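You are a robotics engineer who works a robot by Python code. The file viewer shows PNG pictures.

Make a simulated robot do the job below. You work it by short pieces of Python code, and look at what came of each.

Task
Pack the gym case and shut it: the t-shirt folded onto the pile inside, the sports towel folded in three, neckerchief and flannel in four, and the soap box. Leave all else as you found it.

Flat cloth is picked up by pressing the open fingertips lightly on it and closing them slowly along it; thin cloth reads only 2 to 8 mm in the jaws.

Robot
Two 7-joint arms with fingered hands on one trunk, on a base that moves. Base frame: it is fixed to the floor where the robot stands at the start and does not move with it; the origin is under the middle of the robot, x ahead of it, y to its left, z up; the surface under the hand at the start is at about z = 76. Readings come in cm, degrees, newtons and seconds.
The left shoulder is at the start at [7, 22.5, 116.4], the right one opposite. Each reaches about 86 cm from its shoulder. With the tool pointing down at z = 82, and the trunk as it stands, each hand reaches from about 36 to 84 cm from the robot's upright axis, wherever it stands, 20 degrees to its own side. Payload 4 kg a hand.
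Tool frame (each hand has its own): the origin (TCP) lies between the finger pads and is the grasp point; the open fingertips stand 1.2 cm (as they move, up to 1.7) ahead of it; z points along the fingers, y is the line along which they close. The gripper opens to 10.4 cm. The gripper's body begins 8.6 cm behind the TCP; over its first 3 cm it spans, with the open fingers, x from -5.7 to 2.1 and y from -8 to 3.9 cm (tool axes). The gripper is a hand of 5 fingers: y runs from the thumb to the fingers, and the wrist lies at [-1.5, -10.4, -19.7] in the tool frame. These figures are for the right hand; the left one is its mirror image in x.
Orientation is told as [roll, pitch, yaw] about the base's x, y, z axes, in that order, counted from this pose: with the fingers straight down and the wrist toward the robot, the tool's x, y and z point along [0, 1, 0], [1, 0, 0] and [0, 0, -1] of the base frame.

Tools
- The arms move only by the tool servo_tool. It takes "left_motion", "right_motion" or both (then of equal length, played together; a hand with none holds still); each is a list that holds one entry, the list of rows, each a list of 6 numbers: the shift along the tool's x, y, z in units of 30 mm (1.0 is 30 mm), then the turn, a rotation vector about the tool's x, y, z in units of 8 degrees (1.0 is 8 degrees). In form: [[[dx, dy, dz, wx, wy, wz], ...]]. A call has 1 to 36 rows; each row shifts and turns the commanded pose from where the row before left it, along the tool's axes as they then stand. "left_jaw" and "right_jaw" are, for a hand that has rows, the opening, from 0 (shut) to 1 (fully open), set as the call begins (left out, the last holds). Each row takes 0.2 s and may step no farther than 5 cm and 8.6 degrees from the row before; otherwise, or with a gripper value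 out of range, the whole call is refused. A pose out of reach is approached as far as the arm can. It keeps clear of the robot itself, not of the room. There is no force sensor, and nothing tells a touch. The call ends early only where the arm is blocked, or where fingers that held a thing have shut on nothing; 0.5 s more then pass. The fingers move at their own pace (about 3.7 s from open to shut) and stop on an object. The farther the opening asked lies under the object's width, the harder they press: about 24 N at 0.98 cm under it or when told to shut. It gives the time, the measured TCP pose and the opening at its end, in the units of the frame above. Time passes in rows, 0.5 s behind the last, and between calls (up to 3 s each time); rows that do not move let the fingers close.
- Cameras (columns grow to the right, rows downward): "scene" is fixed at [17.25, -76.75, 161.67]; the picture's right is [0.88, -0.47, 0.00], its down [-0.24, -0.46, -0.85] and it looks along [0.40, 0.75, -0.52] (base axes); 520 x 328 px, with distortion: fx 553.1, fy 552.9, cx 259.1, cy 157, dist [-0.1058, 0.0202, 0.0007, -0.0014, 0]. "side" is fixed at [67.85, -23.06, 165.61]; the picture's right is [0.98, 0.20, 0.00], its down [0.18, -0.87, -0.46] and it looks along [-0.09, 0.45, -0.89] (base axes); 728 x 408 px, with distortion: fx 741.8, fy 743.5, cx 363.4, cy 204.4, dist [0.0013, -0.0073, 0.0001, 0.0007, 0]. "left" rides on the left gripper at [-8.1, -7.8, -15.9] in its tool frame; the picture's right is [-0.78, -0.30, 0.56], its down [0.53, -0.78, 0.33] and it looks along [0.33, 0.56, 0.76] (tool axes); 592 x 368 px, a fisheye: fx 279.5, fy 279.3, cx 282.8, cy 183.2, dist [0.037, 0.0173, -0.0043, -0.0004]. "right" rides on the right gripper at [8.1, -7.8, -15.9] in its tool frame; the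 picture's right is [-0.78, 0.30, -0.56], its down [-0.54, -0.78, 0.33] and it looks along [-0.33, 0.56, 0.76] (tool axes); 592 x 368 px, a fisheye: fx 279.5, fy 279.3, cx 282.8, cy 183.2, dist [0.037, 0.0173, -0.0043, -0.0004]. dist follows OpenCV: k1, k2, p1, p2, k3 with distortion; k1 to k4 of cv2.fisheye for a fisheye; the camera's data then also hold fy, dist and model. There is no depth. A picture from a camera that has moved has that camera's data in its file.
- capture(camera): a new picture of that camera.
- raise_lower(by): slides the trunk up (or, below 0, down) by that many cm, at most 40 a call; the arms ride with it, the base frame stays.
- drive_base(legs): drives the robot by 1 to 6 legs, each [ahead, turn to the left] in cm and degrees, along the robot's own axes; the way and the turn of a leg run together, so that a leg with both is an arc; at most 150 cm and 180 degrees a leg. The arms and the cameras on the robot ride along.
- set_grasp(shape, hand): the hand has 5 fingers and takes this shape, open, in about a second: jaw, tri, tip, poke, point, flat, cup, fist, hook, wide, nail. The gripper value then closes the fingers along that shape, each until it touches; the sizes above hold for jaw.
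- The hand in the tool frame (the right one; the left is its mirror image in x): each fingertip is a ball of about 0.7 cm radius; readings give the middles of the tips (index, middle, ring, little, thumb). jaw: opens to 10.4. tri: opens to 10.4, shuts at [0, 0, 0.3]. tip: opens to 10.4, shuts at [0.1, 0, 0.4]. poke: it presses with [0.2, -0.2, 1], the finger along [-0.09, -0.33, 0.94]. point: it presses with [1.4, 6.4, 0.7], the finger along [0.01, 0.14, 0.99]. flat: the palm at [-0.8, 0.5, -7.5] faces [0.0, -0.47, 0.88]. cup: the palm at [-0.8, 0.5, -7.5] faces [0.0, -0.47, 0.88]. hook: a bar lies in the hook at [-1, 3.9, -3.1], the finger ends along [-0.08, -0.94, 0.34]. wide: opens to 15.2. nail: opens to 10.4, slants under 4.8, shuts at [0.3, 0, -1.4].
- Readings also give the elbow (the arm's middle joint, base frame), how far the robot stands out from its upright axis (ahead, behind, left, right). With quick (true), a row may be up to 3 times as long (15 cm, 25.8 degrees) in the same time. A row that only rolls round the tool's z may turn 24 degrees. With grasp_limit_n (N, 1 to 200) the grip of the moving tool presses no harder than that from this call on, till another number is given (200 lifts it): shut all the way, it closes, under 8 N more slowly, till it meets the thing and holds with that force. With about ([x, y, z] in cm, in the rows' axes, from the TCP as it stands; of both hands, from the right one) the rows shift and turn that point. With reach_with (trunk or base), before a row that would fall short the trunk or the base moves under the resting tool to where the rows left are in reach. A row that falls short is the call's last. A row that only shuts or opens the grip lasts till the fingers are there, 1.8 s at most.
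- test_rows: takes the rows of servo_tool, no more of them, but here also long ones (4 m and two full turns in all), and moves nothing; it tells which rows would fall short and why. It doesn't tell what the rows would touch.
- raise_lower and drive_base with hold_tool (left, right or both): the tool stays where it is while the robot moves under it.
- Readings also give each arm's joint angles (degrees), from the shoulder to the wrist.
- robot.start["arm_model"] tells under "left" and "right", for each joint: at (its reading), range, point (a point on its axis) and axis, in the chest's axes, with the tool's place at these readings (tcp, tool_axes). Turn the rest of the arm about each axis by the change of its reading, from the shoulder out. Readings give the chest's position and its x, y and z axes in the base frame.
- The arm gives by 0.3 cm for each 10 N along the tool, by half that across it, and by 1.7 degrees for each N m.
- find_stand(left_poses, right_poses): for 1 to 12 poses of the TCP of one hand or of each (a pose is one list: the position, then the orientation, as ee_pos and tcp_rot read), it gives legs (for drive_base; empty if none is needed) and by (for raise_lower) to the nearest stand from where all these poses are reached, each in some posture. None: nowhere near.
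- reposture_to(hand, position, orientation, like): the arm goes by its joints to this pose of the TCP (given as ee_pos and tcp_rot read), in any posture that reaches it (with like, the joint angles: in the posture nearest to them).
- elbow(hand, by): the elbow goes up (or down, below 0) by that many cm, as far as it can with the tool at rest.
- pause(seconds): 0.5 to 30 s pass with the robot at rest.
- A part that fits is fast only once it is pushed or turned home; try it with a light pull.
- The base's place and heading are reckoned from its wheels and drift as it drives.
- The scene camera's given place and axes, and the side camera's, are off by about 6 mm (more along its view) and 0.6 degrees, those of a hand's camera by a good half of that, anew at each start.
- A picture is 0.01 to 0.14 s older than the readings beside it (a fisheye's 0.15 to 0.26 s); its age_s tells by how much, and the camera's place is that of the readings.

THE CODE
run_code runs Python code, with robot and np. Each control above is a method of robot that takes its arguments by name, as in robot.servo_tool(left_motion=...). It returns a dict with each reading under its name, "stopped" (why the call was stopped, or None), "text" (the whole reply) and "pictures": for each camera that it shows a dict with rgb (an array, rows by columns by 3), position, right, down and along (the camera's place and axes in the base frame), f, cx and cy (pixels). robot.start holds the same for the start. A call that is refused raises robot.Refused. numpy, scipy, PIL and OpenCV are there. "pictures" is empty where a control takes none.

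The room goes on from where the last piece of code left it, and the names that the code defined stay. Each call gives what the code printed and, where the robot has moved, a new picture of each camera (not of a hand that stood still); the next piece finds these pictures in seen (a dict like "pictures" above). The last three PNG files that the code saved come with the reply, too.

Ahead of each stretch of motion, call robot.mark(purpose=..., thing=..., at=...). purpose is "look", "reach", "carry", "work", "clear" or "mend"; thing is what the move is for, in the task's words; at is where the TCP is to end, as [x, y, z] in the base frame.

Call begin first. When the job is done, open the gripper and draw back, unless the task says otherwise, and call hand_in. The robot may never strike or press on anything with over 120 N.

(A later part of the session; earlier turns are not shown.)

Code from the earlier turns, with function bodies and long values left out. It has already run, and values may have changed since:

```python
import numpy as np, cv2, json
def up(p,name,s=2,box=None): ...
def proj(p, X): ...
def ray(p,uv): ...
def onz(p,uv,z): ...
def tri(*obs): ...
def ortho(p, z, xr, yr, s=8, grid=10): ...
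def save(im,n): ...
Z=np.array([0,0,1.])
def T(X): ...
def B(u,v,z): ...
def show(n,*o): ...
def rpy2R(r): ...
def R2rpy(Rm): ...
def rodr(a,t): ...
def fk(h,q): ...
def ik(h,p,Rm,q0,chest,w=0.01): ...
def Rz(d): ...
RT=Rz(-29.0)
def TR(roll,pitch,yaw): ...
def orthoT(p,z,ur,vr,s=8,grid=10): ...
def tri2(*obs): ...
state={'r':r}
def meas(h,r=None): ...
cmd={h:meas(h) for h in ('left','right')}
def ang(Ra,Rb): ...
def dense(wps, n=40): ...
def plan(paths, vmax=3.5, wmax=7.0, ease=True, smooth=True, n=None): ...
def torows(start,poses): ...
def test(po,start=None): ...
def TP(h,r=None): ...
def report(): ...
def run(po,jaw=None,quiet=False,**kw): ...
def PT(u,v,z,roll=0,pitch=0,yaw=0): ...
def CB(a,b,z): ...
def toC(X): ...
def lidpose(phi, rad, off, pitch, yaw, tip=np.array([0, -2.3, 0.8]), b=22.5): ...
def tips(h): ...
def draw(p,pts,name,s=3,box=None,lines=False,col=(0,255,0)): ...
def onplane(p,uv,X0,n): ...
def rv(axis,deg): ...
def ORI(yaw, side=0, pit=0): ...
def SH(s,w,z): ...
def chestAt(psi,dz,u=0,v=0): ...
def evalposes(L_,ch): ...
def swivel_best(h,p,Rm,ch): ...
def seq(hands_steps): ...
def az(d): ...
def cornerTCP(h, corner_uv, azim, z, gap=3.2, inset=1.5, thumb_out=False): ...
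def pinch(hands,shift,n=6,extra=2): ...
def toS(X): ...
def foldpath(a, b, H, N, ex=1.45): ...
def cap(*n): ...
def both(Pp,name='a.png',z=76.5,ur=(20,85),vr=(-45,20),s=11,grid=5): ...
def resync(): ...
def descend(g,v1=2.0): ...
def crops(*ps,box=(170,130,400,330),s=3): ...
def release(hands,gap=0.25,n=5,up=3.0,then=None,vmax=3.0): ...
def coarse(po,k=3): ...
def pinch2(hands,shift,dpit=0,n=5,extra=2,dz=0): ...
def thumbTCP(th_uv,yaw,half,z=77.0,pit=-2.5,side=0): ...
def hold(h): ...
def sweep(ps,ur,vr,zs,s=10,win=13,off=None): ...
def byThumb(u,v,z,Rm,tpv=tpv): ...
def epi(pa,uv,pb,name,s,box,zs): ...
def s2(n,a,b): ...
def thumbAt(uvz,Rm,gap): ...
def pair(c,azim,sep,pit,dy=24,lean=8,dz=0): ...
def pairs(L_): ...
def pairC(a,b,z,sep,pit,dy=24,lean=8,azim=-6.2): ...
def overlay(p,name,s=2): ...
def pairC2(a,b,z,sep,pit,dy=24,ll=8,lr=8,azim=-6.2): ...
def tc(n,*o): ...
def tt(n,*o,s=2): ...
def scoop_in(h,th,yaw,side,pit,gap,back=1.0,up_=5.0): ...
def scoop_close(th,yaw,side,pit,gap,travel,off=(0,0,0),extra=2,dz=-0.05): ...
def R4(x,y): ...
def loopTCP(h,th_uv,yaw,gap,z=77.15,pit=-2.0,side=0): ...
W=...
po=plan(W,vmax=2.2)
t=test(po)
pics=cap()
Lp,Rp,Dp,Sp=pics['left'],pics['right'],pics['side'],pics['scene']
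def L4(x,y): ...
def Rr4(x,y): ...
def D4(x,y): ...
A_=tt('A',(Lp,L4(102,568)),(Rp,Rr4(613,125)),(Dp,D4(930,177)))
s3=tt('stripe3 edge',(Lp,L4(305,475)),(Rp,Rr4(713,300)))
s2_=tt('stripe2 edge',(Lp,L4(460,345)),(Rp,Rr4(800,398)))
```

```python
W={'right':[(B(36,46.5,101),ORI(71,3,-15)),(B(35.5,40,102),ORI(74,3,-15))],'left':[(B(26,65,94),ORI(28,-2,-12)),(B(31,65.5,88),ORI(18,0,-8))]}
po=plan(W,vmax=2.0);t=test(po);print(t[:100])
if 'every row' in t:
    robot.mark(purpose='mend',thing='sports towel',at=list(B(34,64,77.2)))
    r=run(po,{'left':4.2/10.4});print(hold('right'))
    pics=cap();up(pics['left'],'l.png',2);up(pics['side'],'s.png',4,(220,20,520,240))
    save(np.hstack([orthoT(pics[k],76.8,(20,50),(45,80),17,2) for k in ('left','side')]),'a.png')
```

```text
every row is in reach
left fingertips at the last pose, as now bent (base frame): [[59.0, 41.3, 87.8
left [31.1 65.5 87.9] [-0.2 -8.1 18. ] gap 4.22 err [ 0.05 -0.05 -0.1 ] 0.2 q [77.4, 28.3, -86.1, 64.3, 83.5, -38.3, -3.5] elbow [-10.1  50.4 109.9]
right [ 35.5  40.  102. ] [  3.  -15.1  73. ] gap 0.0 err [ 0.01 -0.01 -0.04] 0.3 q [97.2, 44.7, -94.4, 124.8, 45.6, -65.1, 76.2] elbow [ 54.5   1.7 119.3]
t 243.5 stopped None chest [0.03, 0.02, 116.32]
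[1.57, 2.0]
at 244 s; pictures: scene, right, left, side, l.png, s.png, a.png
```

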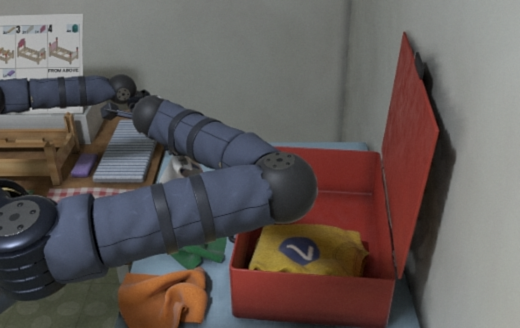

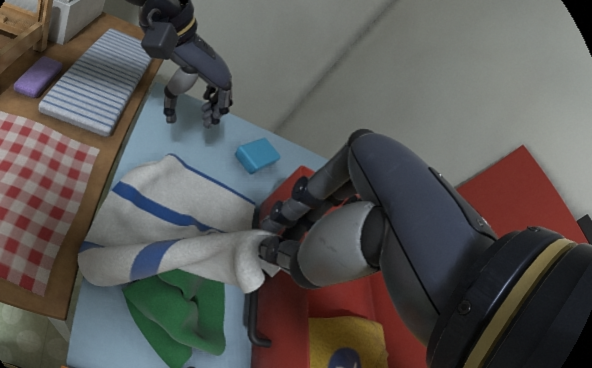

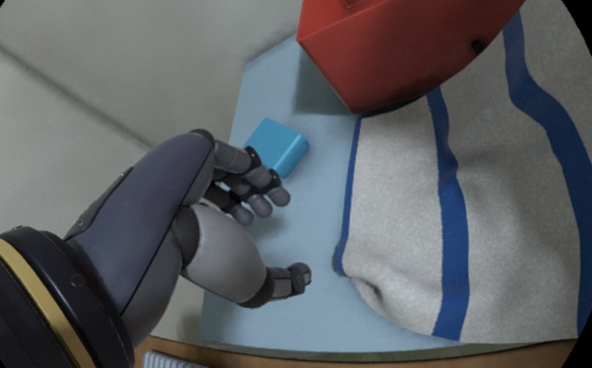

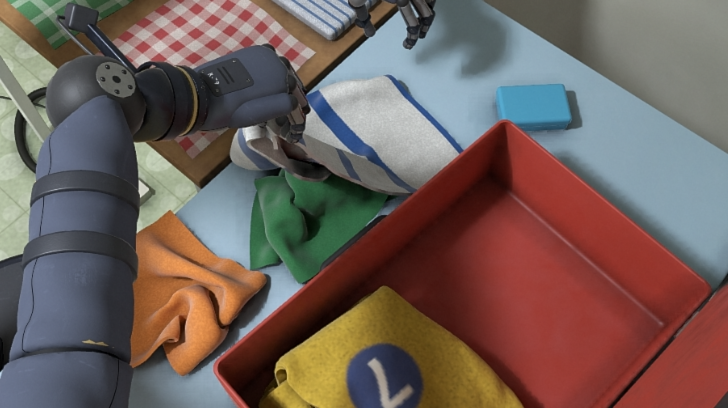

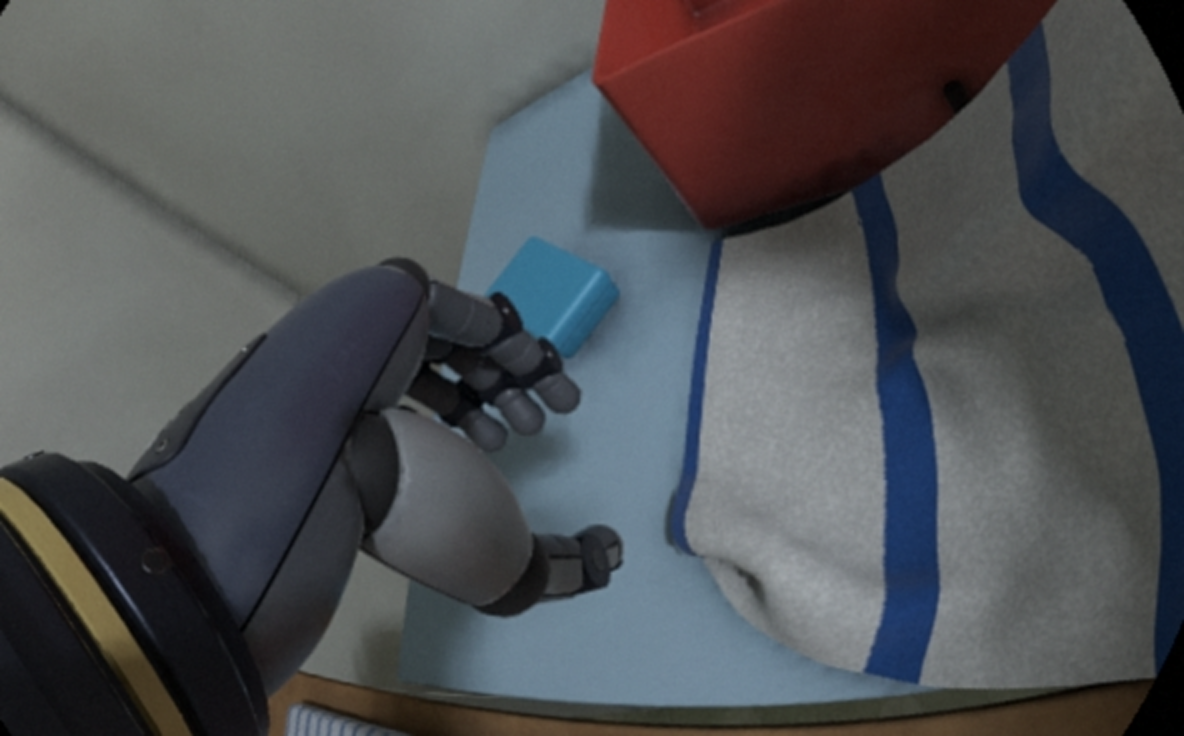

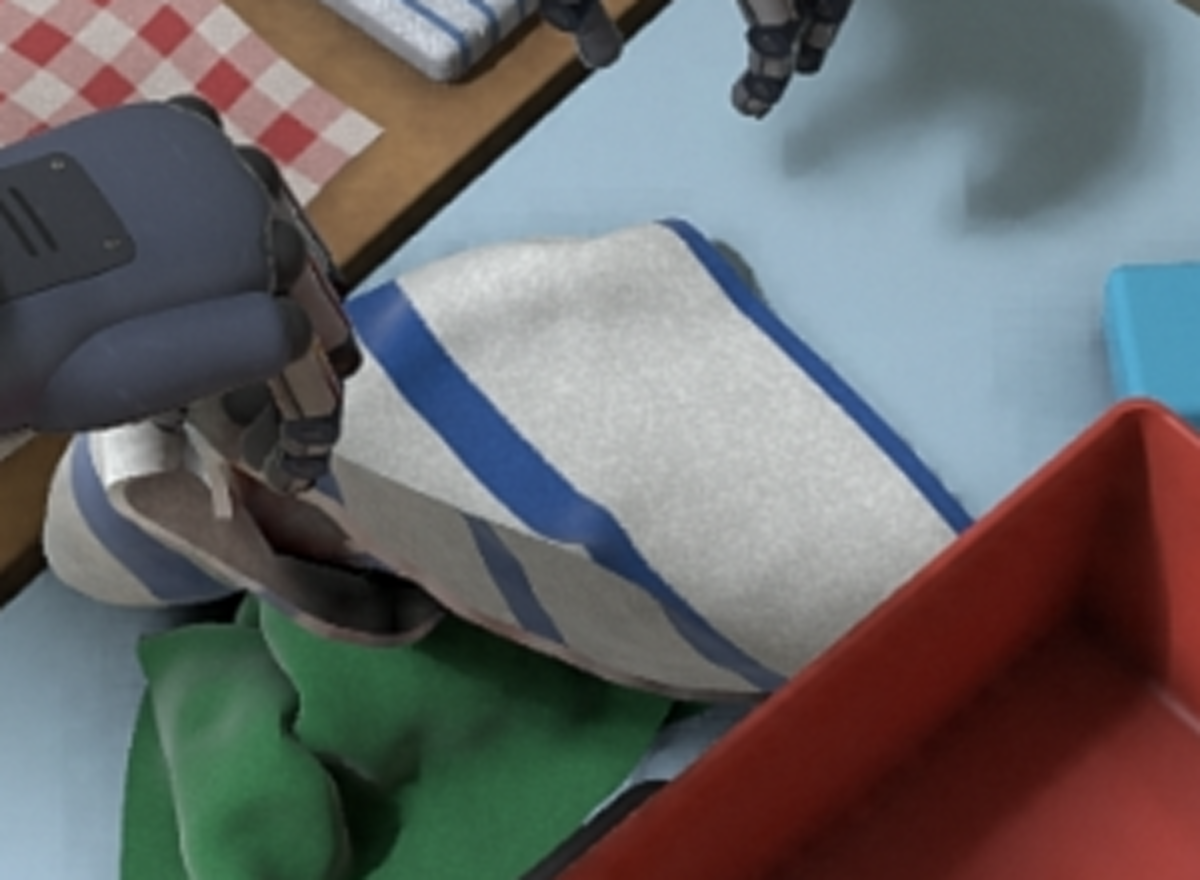

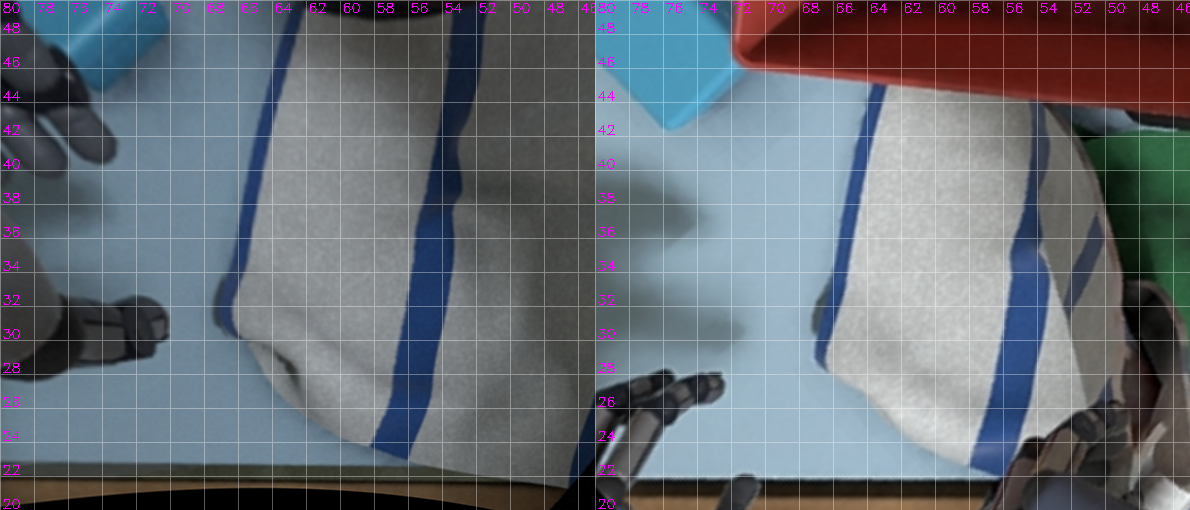

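```python
gL=loopTCP('left',(46.0,56.4),79,4.0,z=77.15,side=-4)
print(T(gL[0]),toC(gL[0]))
for psi in (36,30,24): evalposes([('A','left',*gL),('now','left',*cmd['left']),('D','right',*cmd['right'])],chestAt(psi,0))
robot.mark(purpose='reach',thing='sports towel',at=list(gL[0]))
r=robot.drive_base(legs=[[0,-26]],hold_tool='both');state['r']=r;resync();report();print(r['robot x, y, heading'],hold('right'))
po=plan({'left':[(B(38,61.5,87),ORI(50,-2,-5)),(gL[0]+Z*6.5+RT@np.array([-0.8,0,0]),gL[1]),(gL[0]+Z*3,gL[1])]},vmax=2.6)
print(test({'left':po['left']+[gL]})[:400])
```

```text
[46.5 59.1 77.2] [-3.2 40.7 77.2]
  A         left   e=0.0 mg=40 q=[63, 17, -72, 52, 25, -71, 87] elbow=[ 11.3  45.4 102.1] wrist=[41.6 48.8 96.4]
  now       left   e=0.0 mg=54 q=[36, 47, -23, 87, 57, -61, -4] elbow=[-9.3 50.2 98.7] wrist=[ 18.1  62.9 106.1]
  D         right  e=0.0 mg=38 q=[75, 15, -70, 106, 42, -72, 50] elbow=[ 48.1  -0.9 108.5] wrist=[ 33.6  24.7 118.2]
  A         left   e=0.0 mg=41 q=[61, 27, -72, 61, 26, -74, 91] elbow=[ 11.1  48.  102.2] wrist=[41.6 48.8 96.4]
  now       left   e=0.0 mg=52 q=[26, 56, -16, 92, 60, -58, -1] elbow=[-10.1  51.3 100.1] wrist=[ 18.1  62.9 106.1]
  D         right  e=0.0 mg=33 q=[85, 10, -82, 101, 48, -62, 55] elbow=[ 47.5  -2.7 114. ] wrist=[ 33.6  24.7 118.2]
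  A         left   e=0.0 mg=39 q=[57, 37, -70, 69, 27, -76, 94] elbow=[ 11.1  49.8 102.3] wrist=[41.6 48.8 96.4]
  now       left   e=0.0 mg=48 q=[9, 56, 4, 96, 59, -61, -4] elbow=[-9.3 50.4 98.5] wrist=[ 18.1  62.9 106.1]
  D         right  e=0.0 mg=25 q=[83, 2, -80, 95, 49, -61, 50] elbow=[ 45.2  -3.6 112.9] wrist=[ 33.6  24.7 118.2]
left [31.2 65.4 87.9] [-0.1 -8.  17.7] gap 4.22 err [0. 0. 0.] 0.0 q [73.8, 72.9, -87.8, 91.9, 75.4, -32.4, 13.0] elbow [-11.   55.4 113.2]
right [ 35.6  39.9 102. ] [  3.2 -15.1  72.8] gap 0.0 err [0. 0. 0.] 0.0 q [95.9, 10.4, -93.0, 101.2, 51.8, -53.5, 64.4] elbow [ 47.7  -3.1 119.6]
t 249.0 stopped None chest [0.03, 0.02, 116.34]
[0.16, -0.33, 0.9] [1.57, 2.0]
every row is in reach
left fingertips at the last pose, as now bent (base frame): [[71.7, 30.9, 77.0], [70.4, 32.0, 76.8], [69.2, 33.1, 77.1], [67.9, 34.2, 78.2], [67.4, 26.9, 76.8]]
at 249 s; pictures: scene, side
```

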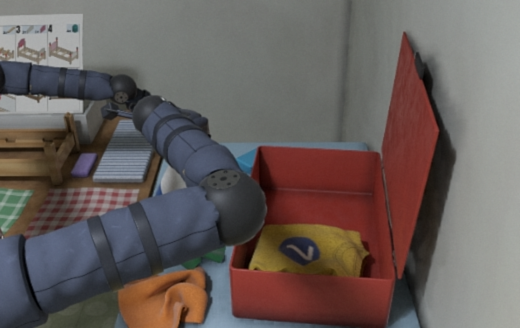

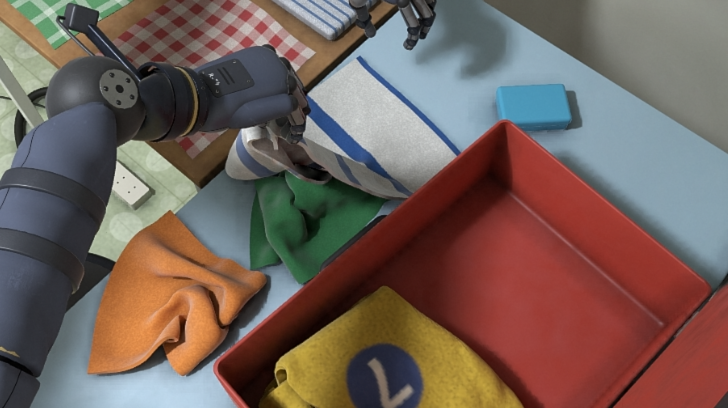

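```python
pics=cap();up(pics['left'],'l.png',2);up(pics['right'],'r.png',2)
save(np.hstack([orthoT(pics[k],76.6,(18,54),(45,80),17,2) for k in ('left','side')]),'a.png')
```

```text
at 249 s; pictures: l.png, r.png, a.png
```

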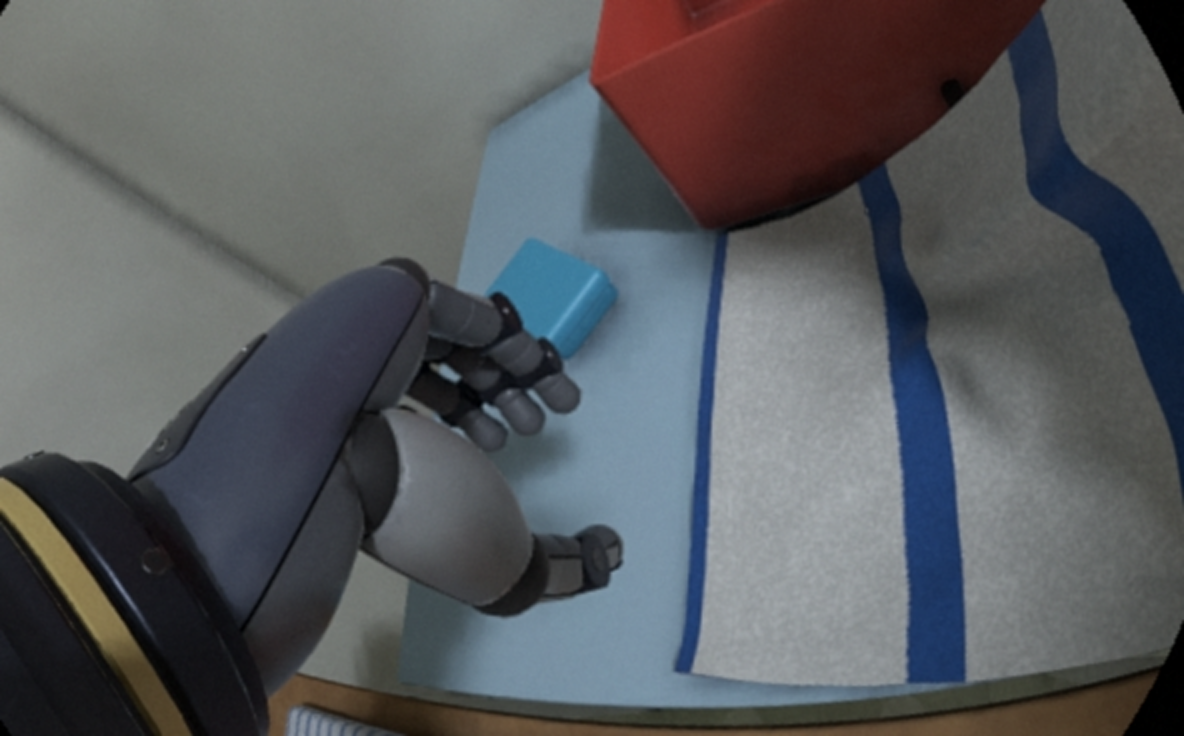

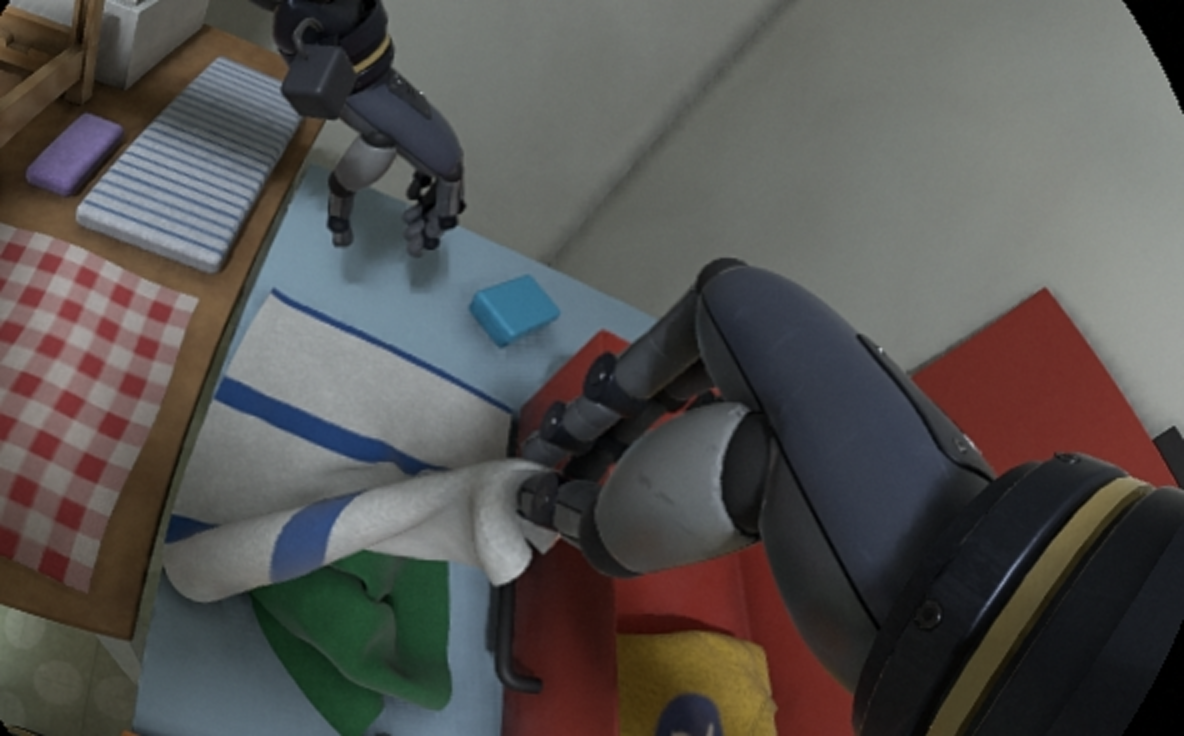

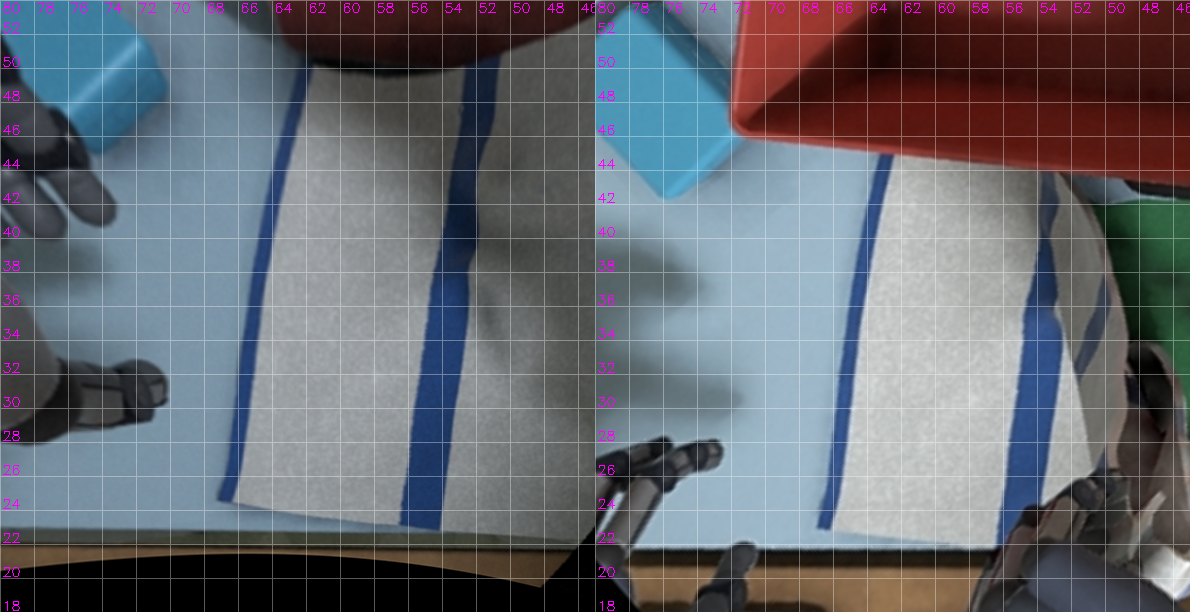

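```python
gL=loopTCP('left',(46.0,56.6),79,4.2,z=77.15,side=-4)
po=plan({'left':[(B(38,61.5,87),ORI(50,-2,-5)),(gL[0]+Z*6.5+RT@np.array([-0.8,0,0]),gL[1]),(gL[0]+Z*2.5,gL[1])]},vmax=2.6)
r=run(po);print(hold('right'),[T(t).tolist() for t in tips('left')])
pics=cap();up(pics['left'],'l.png',2);up(pics['side'],'s.png',3,(260,20,600,260))
```

```text
left [46.5 59.5 79.7] [-3.9 -2.  79.3] gap 4.22 err [-0.04  0.01  0.02] 0.2 q [69.2, 29.8, -84.5, 64.1, 35.5, -73.7, 95.7] elbow [ 11.4  49.5 105.9]
right [ 35.6  39.9 102. ] [  3.1 -15.1  72.9] gap 0.0 err [-0.01 -0.   -0.01] 0.1 q [96.0, 10.4, -93.0, 101.1, 51.9, -53.5, 64.3] elbow [ 47.7  -3.1 119.6]
t 252.1 stopped None chest [0.02, 0.01, 116.29]
[1.57, 2.0] [[47.6, 62.1, 79.3], [45.9, 62.4, 79.3], [44.5, 62.8, 79.5], [42.8, 63.2, 80.8], [45.9, 56.5, 79.3]]
at 252 s; pictures: scene, left, side, l.png, s.png
```

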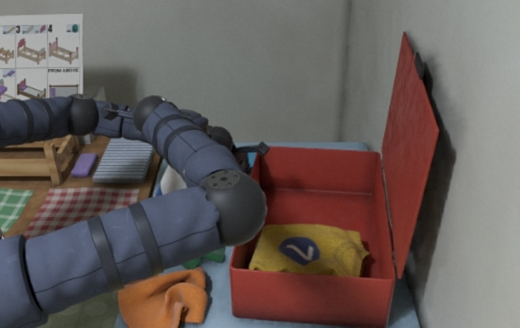

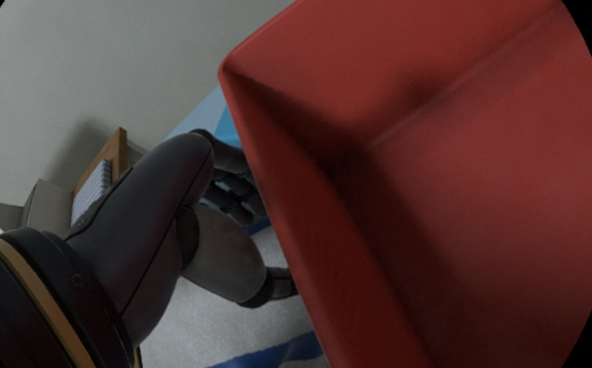

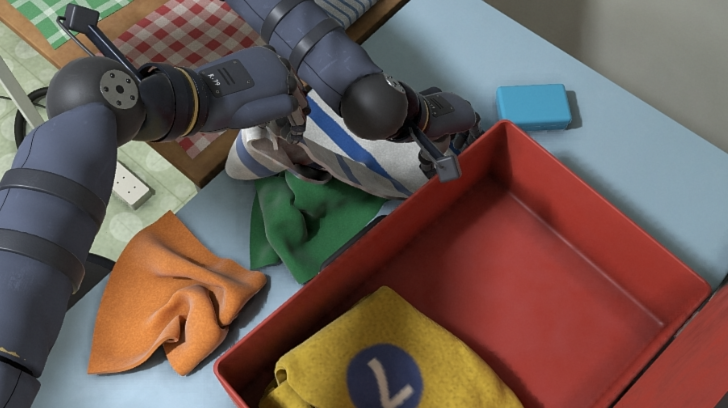

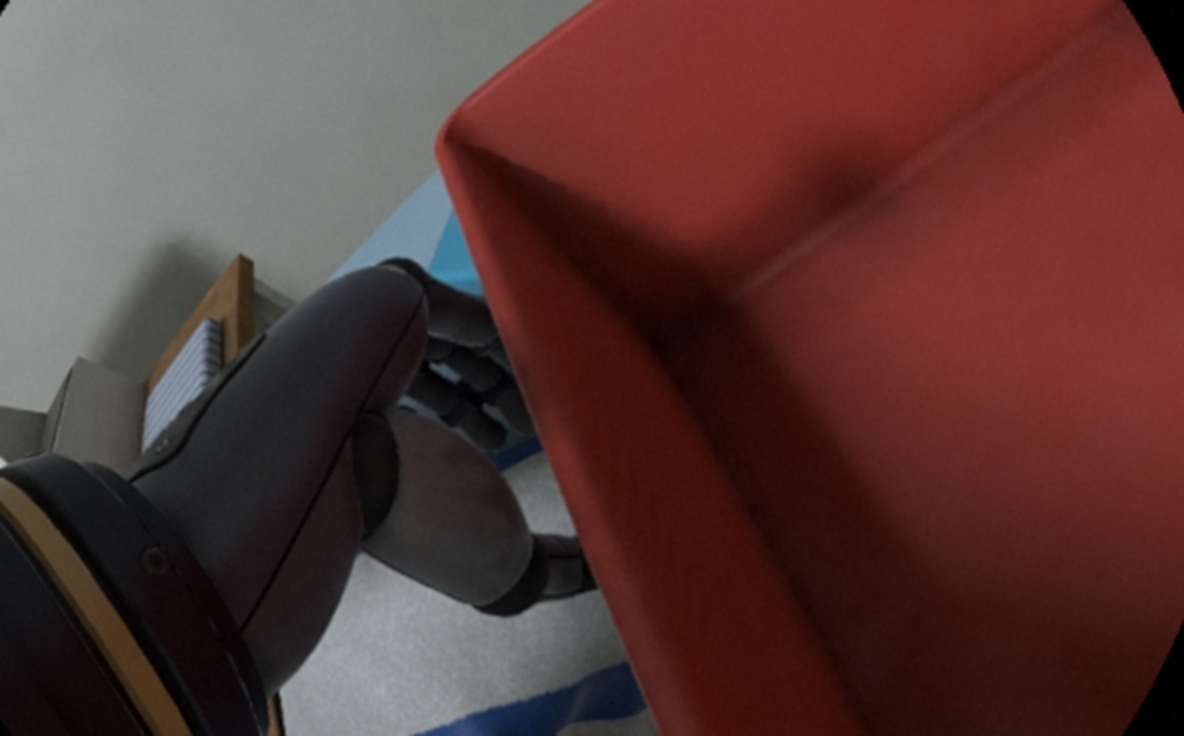

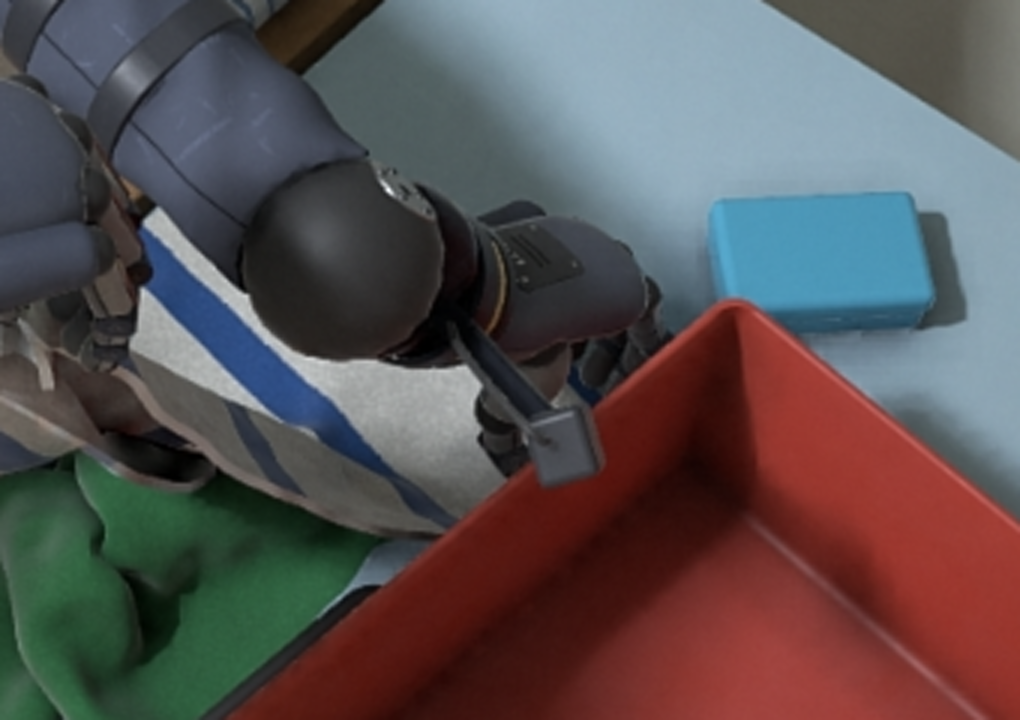

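```python
gL=loopTCP('left',(45.95,56.3),79,4.2,z=77.15,side=-3)
r=run(seq([({'left':[(gL[0]+Z*0.8,gL[1])]},dict(vmax=0.9,ease=False)),({'left':[gL]},dict(vmax=0.35,ease=False))]));print([T(t).tolist() for t in tips('left')])
r=pinch2(['left'],0.6,n=7,extra=2);print(hold('left'))
p0=cmd['left'][0]
r=run(plan({'left':[(p0+Z*2+RT@np.array([-0.5,0,0]),gL[1]),(p0+Z*7+RT@np.array([-3.5,1,0]),ORI(72,-3,-6))]},vmax=1.5));print(hold('left'),hold('right'))
pics=cap();up(pics['left'],'l.png',2);up(pics['right'],'r.png',2)
```

```text
left [46.5 59.1 77.5] [-3.1 -1.8 79.3] gap 4.24 err [ 0.03 -0.03  0.35] 0.3 q [67.3, 27.8, -84.6, 60.7, 34.5, -72.1, 95.5] elbow [ 12.1  48.8 104.9]
right [ 35.6  39.9 102. ] [  3.1 -15.1  72.9] gap 0.0 err [-0.07 -0.06  0.02] 0.1 q [95.9, 10.5, -93.0, 101.2, 51.9, -53.5, 64.4] elbow [ 47.7  -3.1 119.6]
t 253.5 stopped None chest [-0.07, -0.02, 116.3]
[[47.7, 61.7, 77.2], [46.0, 62.1, 77.1], [44.5, 62.5, 77.4], [42.8, 62.9, 78.6], [45.9, 56.3, 77.0]]
left [46.5 58.6 77.6] [-3.1 -2.1 79.2] gap 0.0 err [0.09 0.04 0.42] 0.2 q [67.2, 28.0, -84.6, 62.2, 33.9, -73.1, 96.5] elbow [ 11.9  48.8 104.8]
right [ 35.6  39.9 102. ] [  3.1 -15.1  72.9] gap 0.0 err [-0.05 -0.04  0.01] 0.1 q [96.0, 10.4, -93.0, 101.1, 51.9, -53.5, 64.3] elbow [ 47.7  -3.1 119.6]
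t 257.6 stopped None chest [-0.04, -0.01, 116.3]
left [[-0.52, 0.54, 0.54], [1.12, 0.39, 0.35], [2.68, -0.12, 0.07], [4.21, 0.07, -1.22], [0.18, -0.87, 0.3]]
[1.59, 1.57]
left [42.9 59.5 84.1] [-2.8 -6.1 72.2] gap 0.0 err [-0.03 -0.05 -0.01] 0.3 q [71.0, 40.5, -84.8, 82.1, 32.8, -77.0, 93.7] elbow [  6.4  52.7 107.9]
right [ 35.6  39.9 102. ] [  3.2 -15.1  72.8] gap 0.0 err [ 0.    0.   -0.02] 0.0 q [95.9, 10.5, -93.0, 101.2, 51.8, -53.5, 64.4] elbow [ 47.7  -3.1 119.6]
t 259.4 stopped None chest [0.03, 0.01, 116.38]
[1.63, 1.57] [1.57, 2.0]
at 259 s; pictures: scene, left, side, l.png, r.png
```

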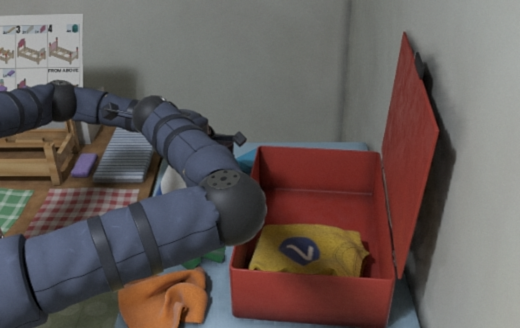

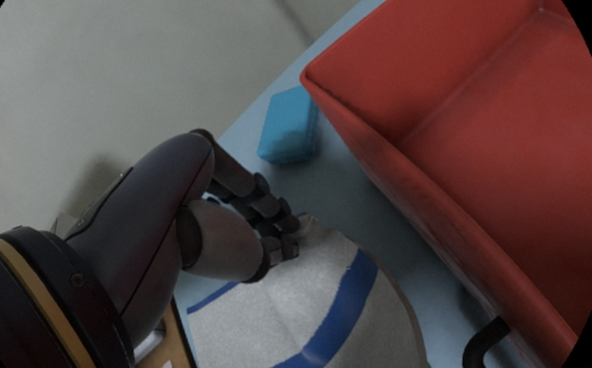

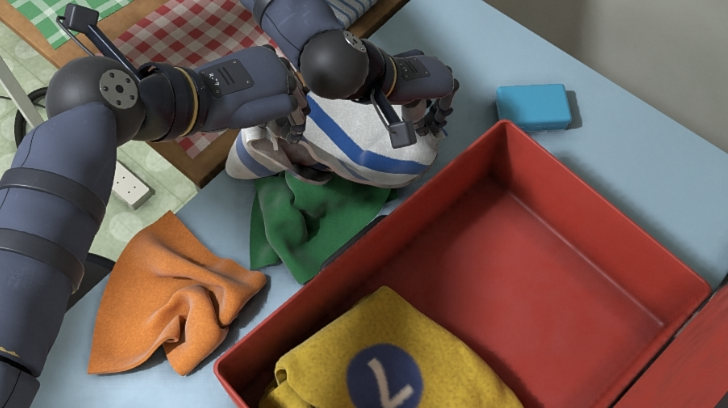

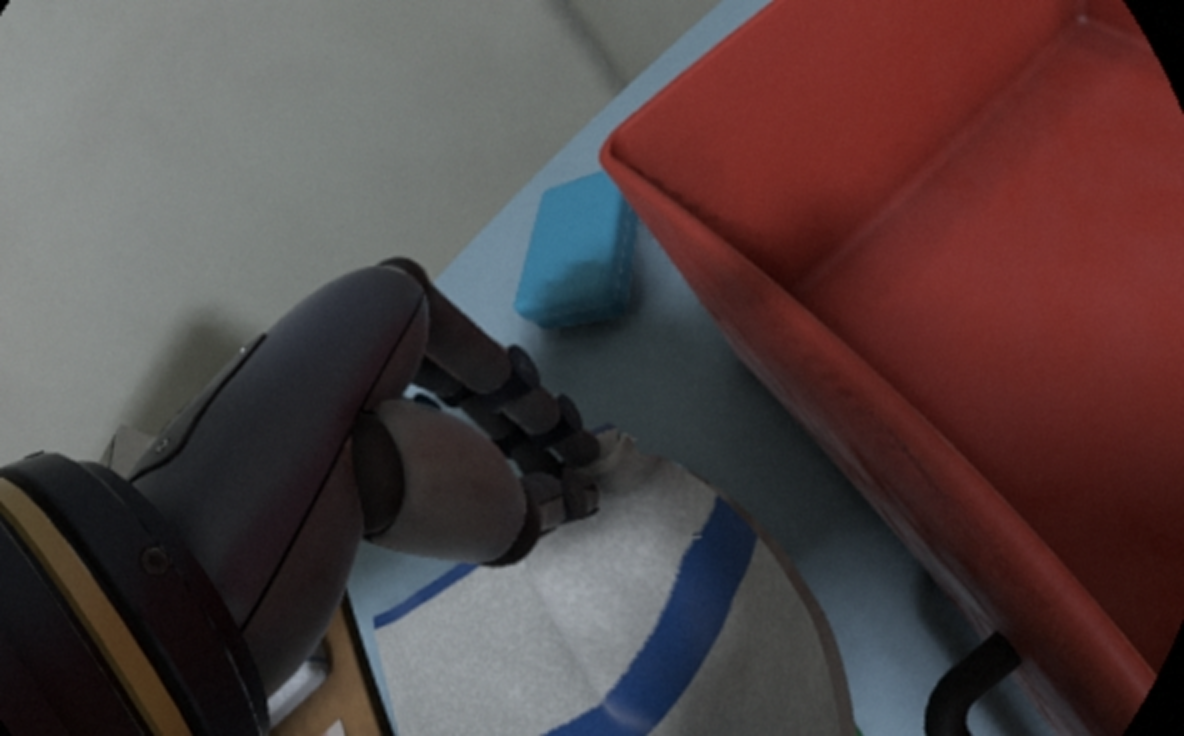

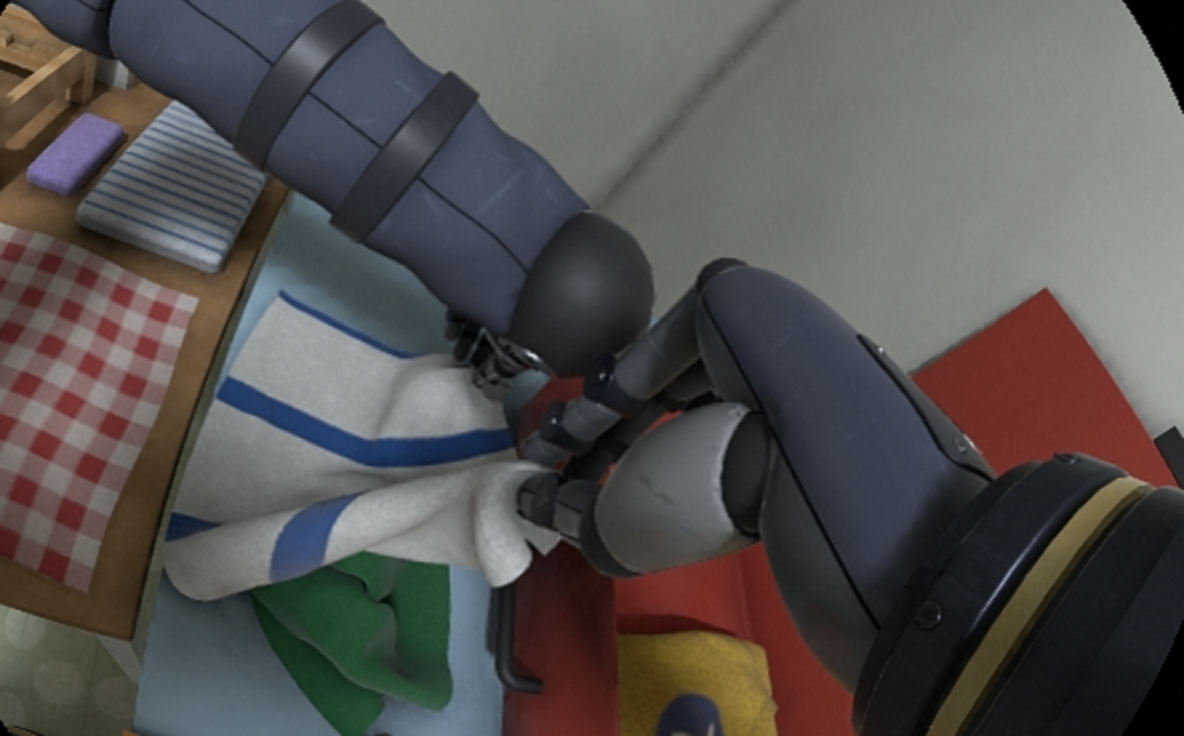

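```python
def WP(f,l,z,psi): 
    x=az(psi)*f+az(psi+90)*l;return B(x[0],x[1],z)
psi=-17
for dz in (0,4):
  print('dz',dz)
  evalposes([(f'n{f}','left',WP(f,11.5,77.2,psi),ORI(psi,0,-2)) for f in (39,41,43)]+[(f'f{f}','left',WP(f,11.5,77.2,psi),ORI(psi,0,-2)) for f in (74,76,78)]+
   [('layA','left',WP(72,-11,79,psi),ORI(psi-30,-5,-20)),('layA2','left',WP(72,11,79,psi),ORI(psi,0,-15)),('layD2','right',WP(43,11,79,psi),ORI(psi+20,0,-5)),('hangA','left',WP(70,13,106,psi),ORI(psi,0,-20)),('hangD','right',WP(43,13,106,psi),ORI(psi+25,0,-20))],chestAt(psi,dz))
print(30)
evalposes([('A','left',B(38,62,120),ORI(60,0,-25)),('D','right',B(33,34,120),ORI(75,3,-25))],chestAt(30,0))
```

```text
dz 0
  n39       left   e=0.0 mg=13 q=[42, 44, -85, 131, 6, -87, 86] elbow=[35.8 34.9 97.7] wrist=[30.5  4.3 96.6]
  n41       left   e=0.0 mg=16 q=[43, 43, -84, 128, 9, -85, 85] elbow=[36.3 34.5 98. ] wrist=[32.4  3.7 96.6]
  n43       left   e=0.0 mg=19 q=[45, 42, -82, 125, 11, -83, 83] elbow=[36.8 34.  98.3] wrist=[34.3  3.1 96.6]
  f74       left   e=0.0 mg=29 q=[52, 6, -40, 48, 16, -56, 29] elbow=[39.7 13.5 97.5] wrist=[63.9 -6.  96.6]
  f76       left   e=0.0 mg=31 q=[66, 8, -73, 37, 41, -46, 40] elbow=[ 43.1  13.4 103.5] wrist=[65.8 -6.5 96.6]
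  f78       left   e=0.0 mg=17 q=[65, -3, -41, 19, 22, -42, 22] elbow=[ 41.5   7.8 103.8] wrist=[67.8 -7.1 96.6]
  layA      left   e=0.0 mg=21 q=[62, -2, -77, 42, 37, -23, 34] elbow=[ 40.3   7.9 101.3] wrist=[ 56.4 -17.6  93.8]
  layA2     left   e=0.0 mg=45 q=[59, 22, -75, 69, 16, -51, 66] elbow=[ 42.3  21.6 100.7] wrist=[58.  -4.7 95.4]
  layD2     right  e=0.0 mg=32 q=[54, 9, -90, 105, 13, -83, 77] elbow=[ 24.5 -34.3  96.9] wrist=[32.3 -4.2 97.7]
  hangA     left   e=0.0 mg=41 q=[80, 32, -67, 92, 34, -74, 56] elbow=[ 45.3  26.2 111.9] wrist=[ 55.3  -1.8 121. ]
  hangD     right  e=0.0 mg=18 q=[87, 5, -79, 121, 35, -97, 81] elbow=[ 31.3 -34.3 114.8] wrist=[ 28.7  -3.9 121. ]
dz 4
  n39       left   e=0.0 mg=19 q=[38, 43, -87, 125, 2, -82, 87] elbow=[ 34.6  34.8 100.4] wrist=[30.5  4.3 96.6]
  n41       left   e=0.0 mg=22 q=[40, 42, -85, 122, 4, -80, 86] elbow=[ 35.1  34.4 100.6] wrist=[32.4  3.7 96.6]
  n43       left   e=0.0 mg=25 q=[41, 41, -84, 119, 6, -78, 84] elbow=[ 35.7  33.8 100.8] wrist=[34.3  3.1 96.6]
  f74       left   e=0.0 mg=26 q=[52, 3, -39, 40, 14, -49, 29] elbow=[ 39.2  12.2 101.2] wrist=[63.9 -6.  96.6]
  f76       left   e=0.0 mg=23 q=[64, 3, -74, 25, 43, -38, 36] elbow=[ 41.9  10.6 106.5] wrist=[65.8 -6.5 96.6]
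  f78       left   e=0.9 mg=5 q=[66, -6, -53, 7, 34, -32, 22] elbow=[ 40.8   6.  108.1] wrist=[66.7 -6.6 96.5]
  layA      left   e=0.0 mg=16 q=[60, -7, -80, 31, 43, -15, 28] elbow=[ 38.7   5.6 104.5] wrist=[ 56.4 -17.6  93.8]
  layA2     left   e=0.0 mg=42 q=[53, 19, -70, 63, 10, -46, 64] elbow=[ 40.6  20.3 101.8] wrist=[58.  -4.7 95.4]
  layD2     right  e=0.0 mg=32 q=[50, 9, -92, 101, 9, -78, 77] elbow=[ 23.2 -33.8  99.1] wrist=[32.3 -4.2 97.7]
  hangA     left   e=0.0 mg=44 q=[75, 32, -68, 93, 31, -71, 59] elbow=[ 44.9  26.6 113.9] wrist=[ 55.3  -1.8 121. ]
  hangD     right  e=0.0 mg=18 q=[77, 5, -80, 122, 26, -97, 78] elbow=[ 30.7 -34.  113.4] wrist=[ 28.7  -3.9 121. ]
30
  A         left   e=0.0 mg=18 q=[91, 50, -61, 100, 35, -97, 60] elbow=[  2.1  55.2 117.9] wrist=[ 27.8  47.3 133.5]
  D         right  e=0.0 mg=31 q=[95, 14, -62, 113, 57, -76, 55] elbow=[ 48.4  -5.4 120. ] wrist=[ 30.5  16.2 133.4]
at 259 s; pictures: none, as the robot has not moved
```

```python
W={'left':[(B(40,60.5,93),ORI(66,-2,-10)),(B(39,61,106),ORI(60,0,-18)),(B(43,56,119),ORI(52,0,-27)),(WP(65,18,123,30),ORI(45,0,-30))],
   'right':[(B(35.3,38.5,103),ORI(73,3,-16)),(B(34.5,35.5,109),ORI(72,3,-20)),(B(34,31.5,119),ORI(70,3,-30)),(WP(42.5,7,123,30),ORI(66,3,-35))]}
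po=plan(W,vmax=2.8);t=test(po);print(t[:300])
print([round(float(np.linalg.norm(a[0]-b[0])),1) for a,b in zip(po['left'],po['right'])])
if 'every row' in t:
    robot.mark(purpose='carry',thing='sports towel',at=list(W['right'][-1][0]))
    r=run(po);print(hold('left'),hold('right'))
    pics=cap();up(pics['left'],'l.png',2);up(pics['right'],'r.png',2);up(pics['scene'],'s.png',2)
```

```text
every row is in reach
left fingertips at the last pose, as now bent (base frame): [[65.5, 18.8, 122.9], [64.8, 20.2, 122.9], [63.8, 21.6, 123.0], [63.0, 22.9, 124.1], [64.0, 19.1, 122.3]]
right fingertips at the last pose, as now bent (base frame): [[42.3, 8.6, 122.9], [43.4, 7.2, 122.8], [44.0, 5.5
[26.6, 25.9, 25.3, 24.9, 24.5, 24.5, 24.7, 25.1, 25.7, 26.2, 26.5, 26.6, 26.4, 26.3, 26.1, 25.9, 25.7, 25.4, 25.2, 25.0]
left [ 47.3  48.  123. ] [ -0.  -30.1  45.1] gap 0.0 err [-0.03 -0.11 -0.03] 0.1 q [103.3, 36.2, -74.3, 100.2, 39.4, -92.3, 68.3] elbow [  9.   52.  123.3]
right [ 33.4  27.3 123. ] [  3.5 -35.   64. ] gap 0.0 err [ 0.07 -0.05  0.01] 0.1 q [113.4, 28.3, -74.8, 129.4, 53.9, -72.0, 80.3] elbow [ 48.  -14.3 128.8]
t 264.3 stopped None chest [0.02, -0.04, 116.36]
[1.57, 1.65] [1.57, 2.05]
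at 265 s; pictures: scene, right, left, side, l.png, r.png, s.png
```

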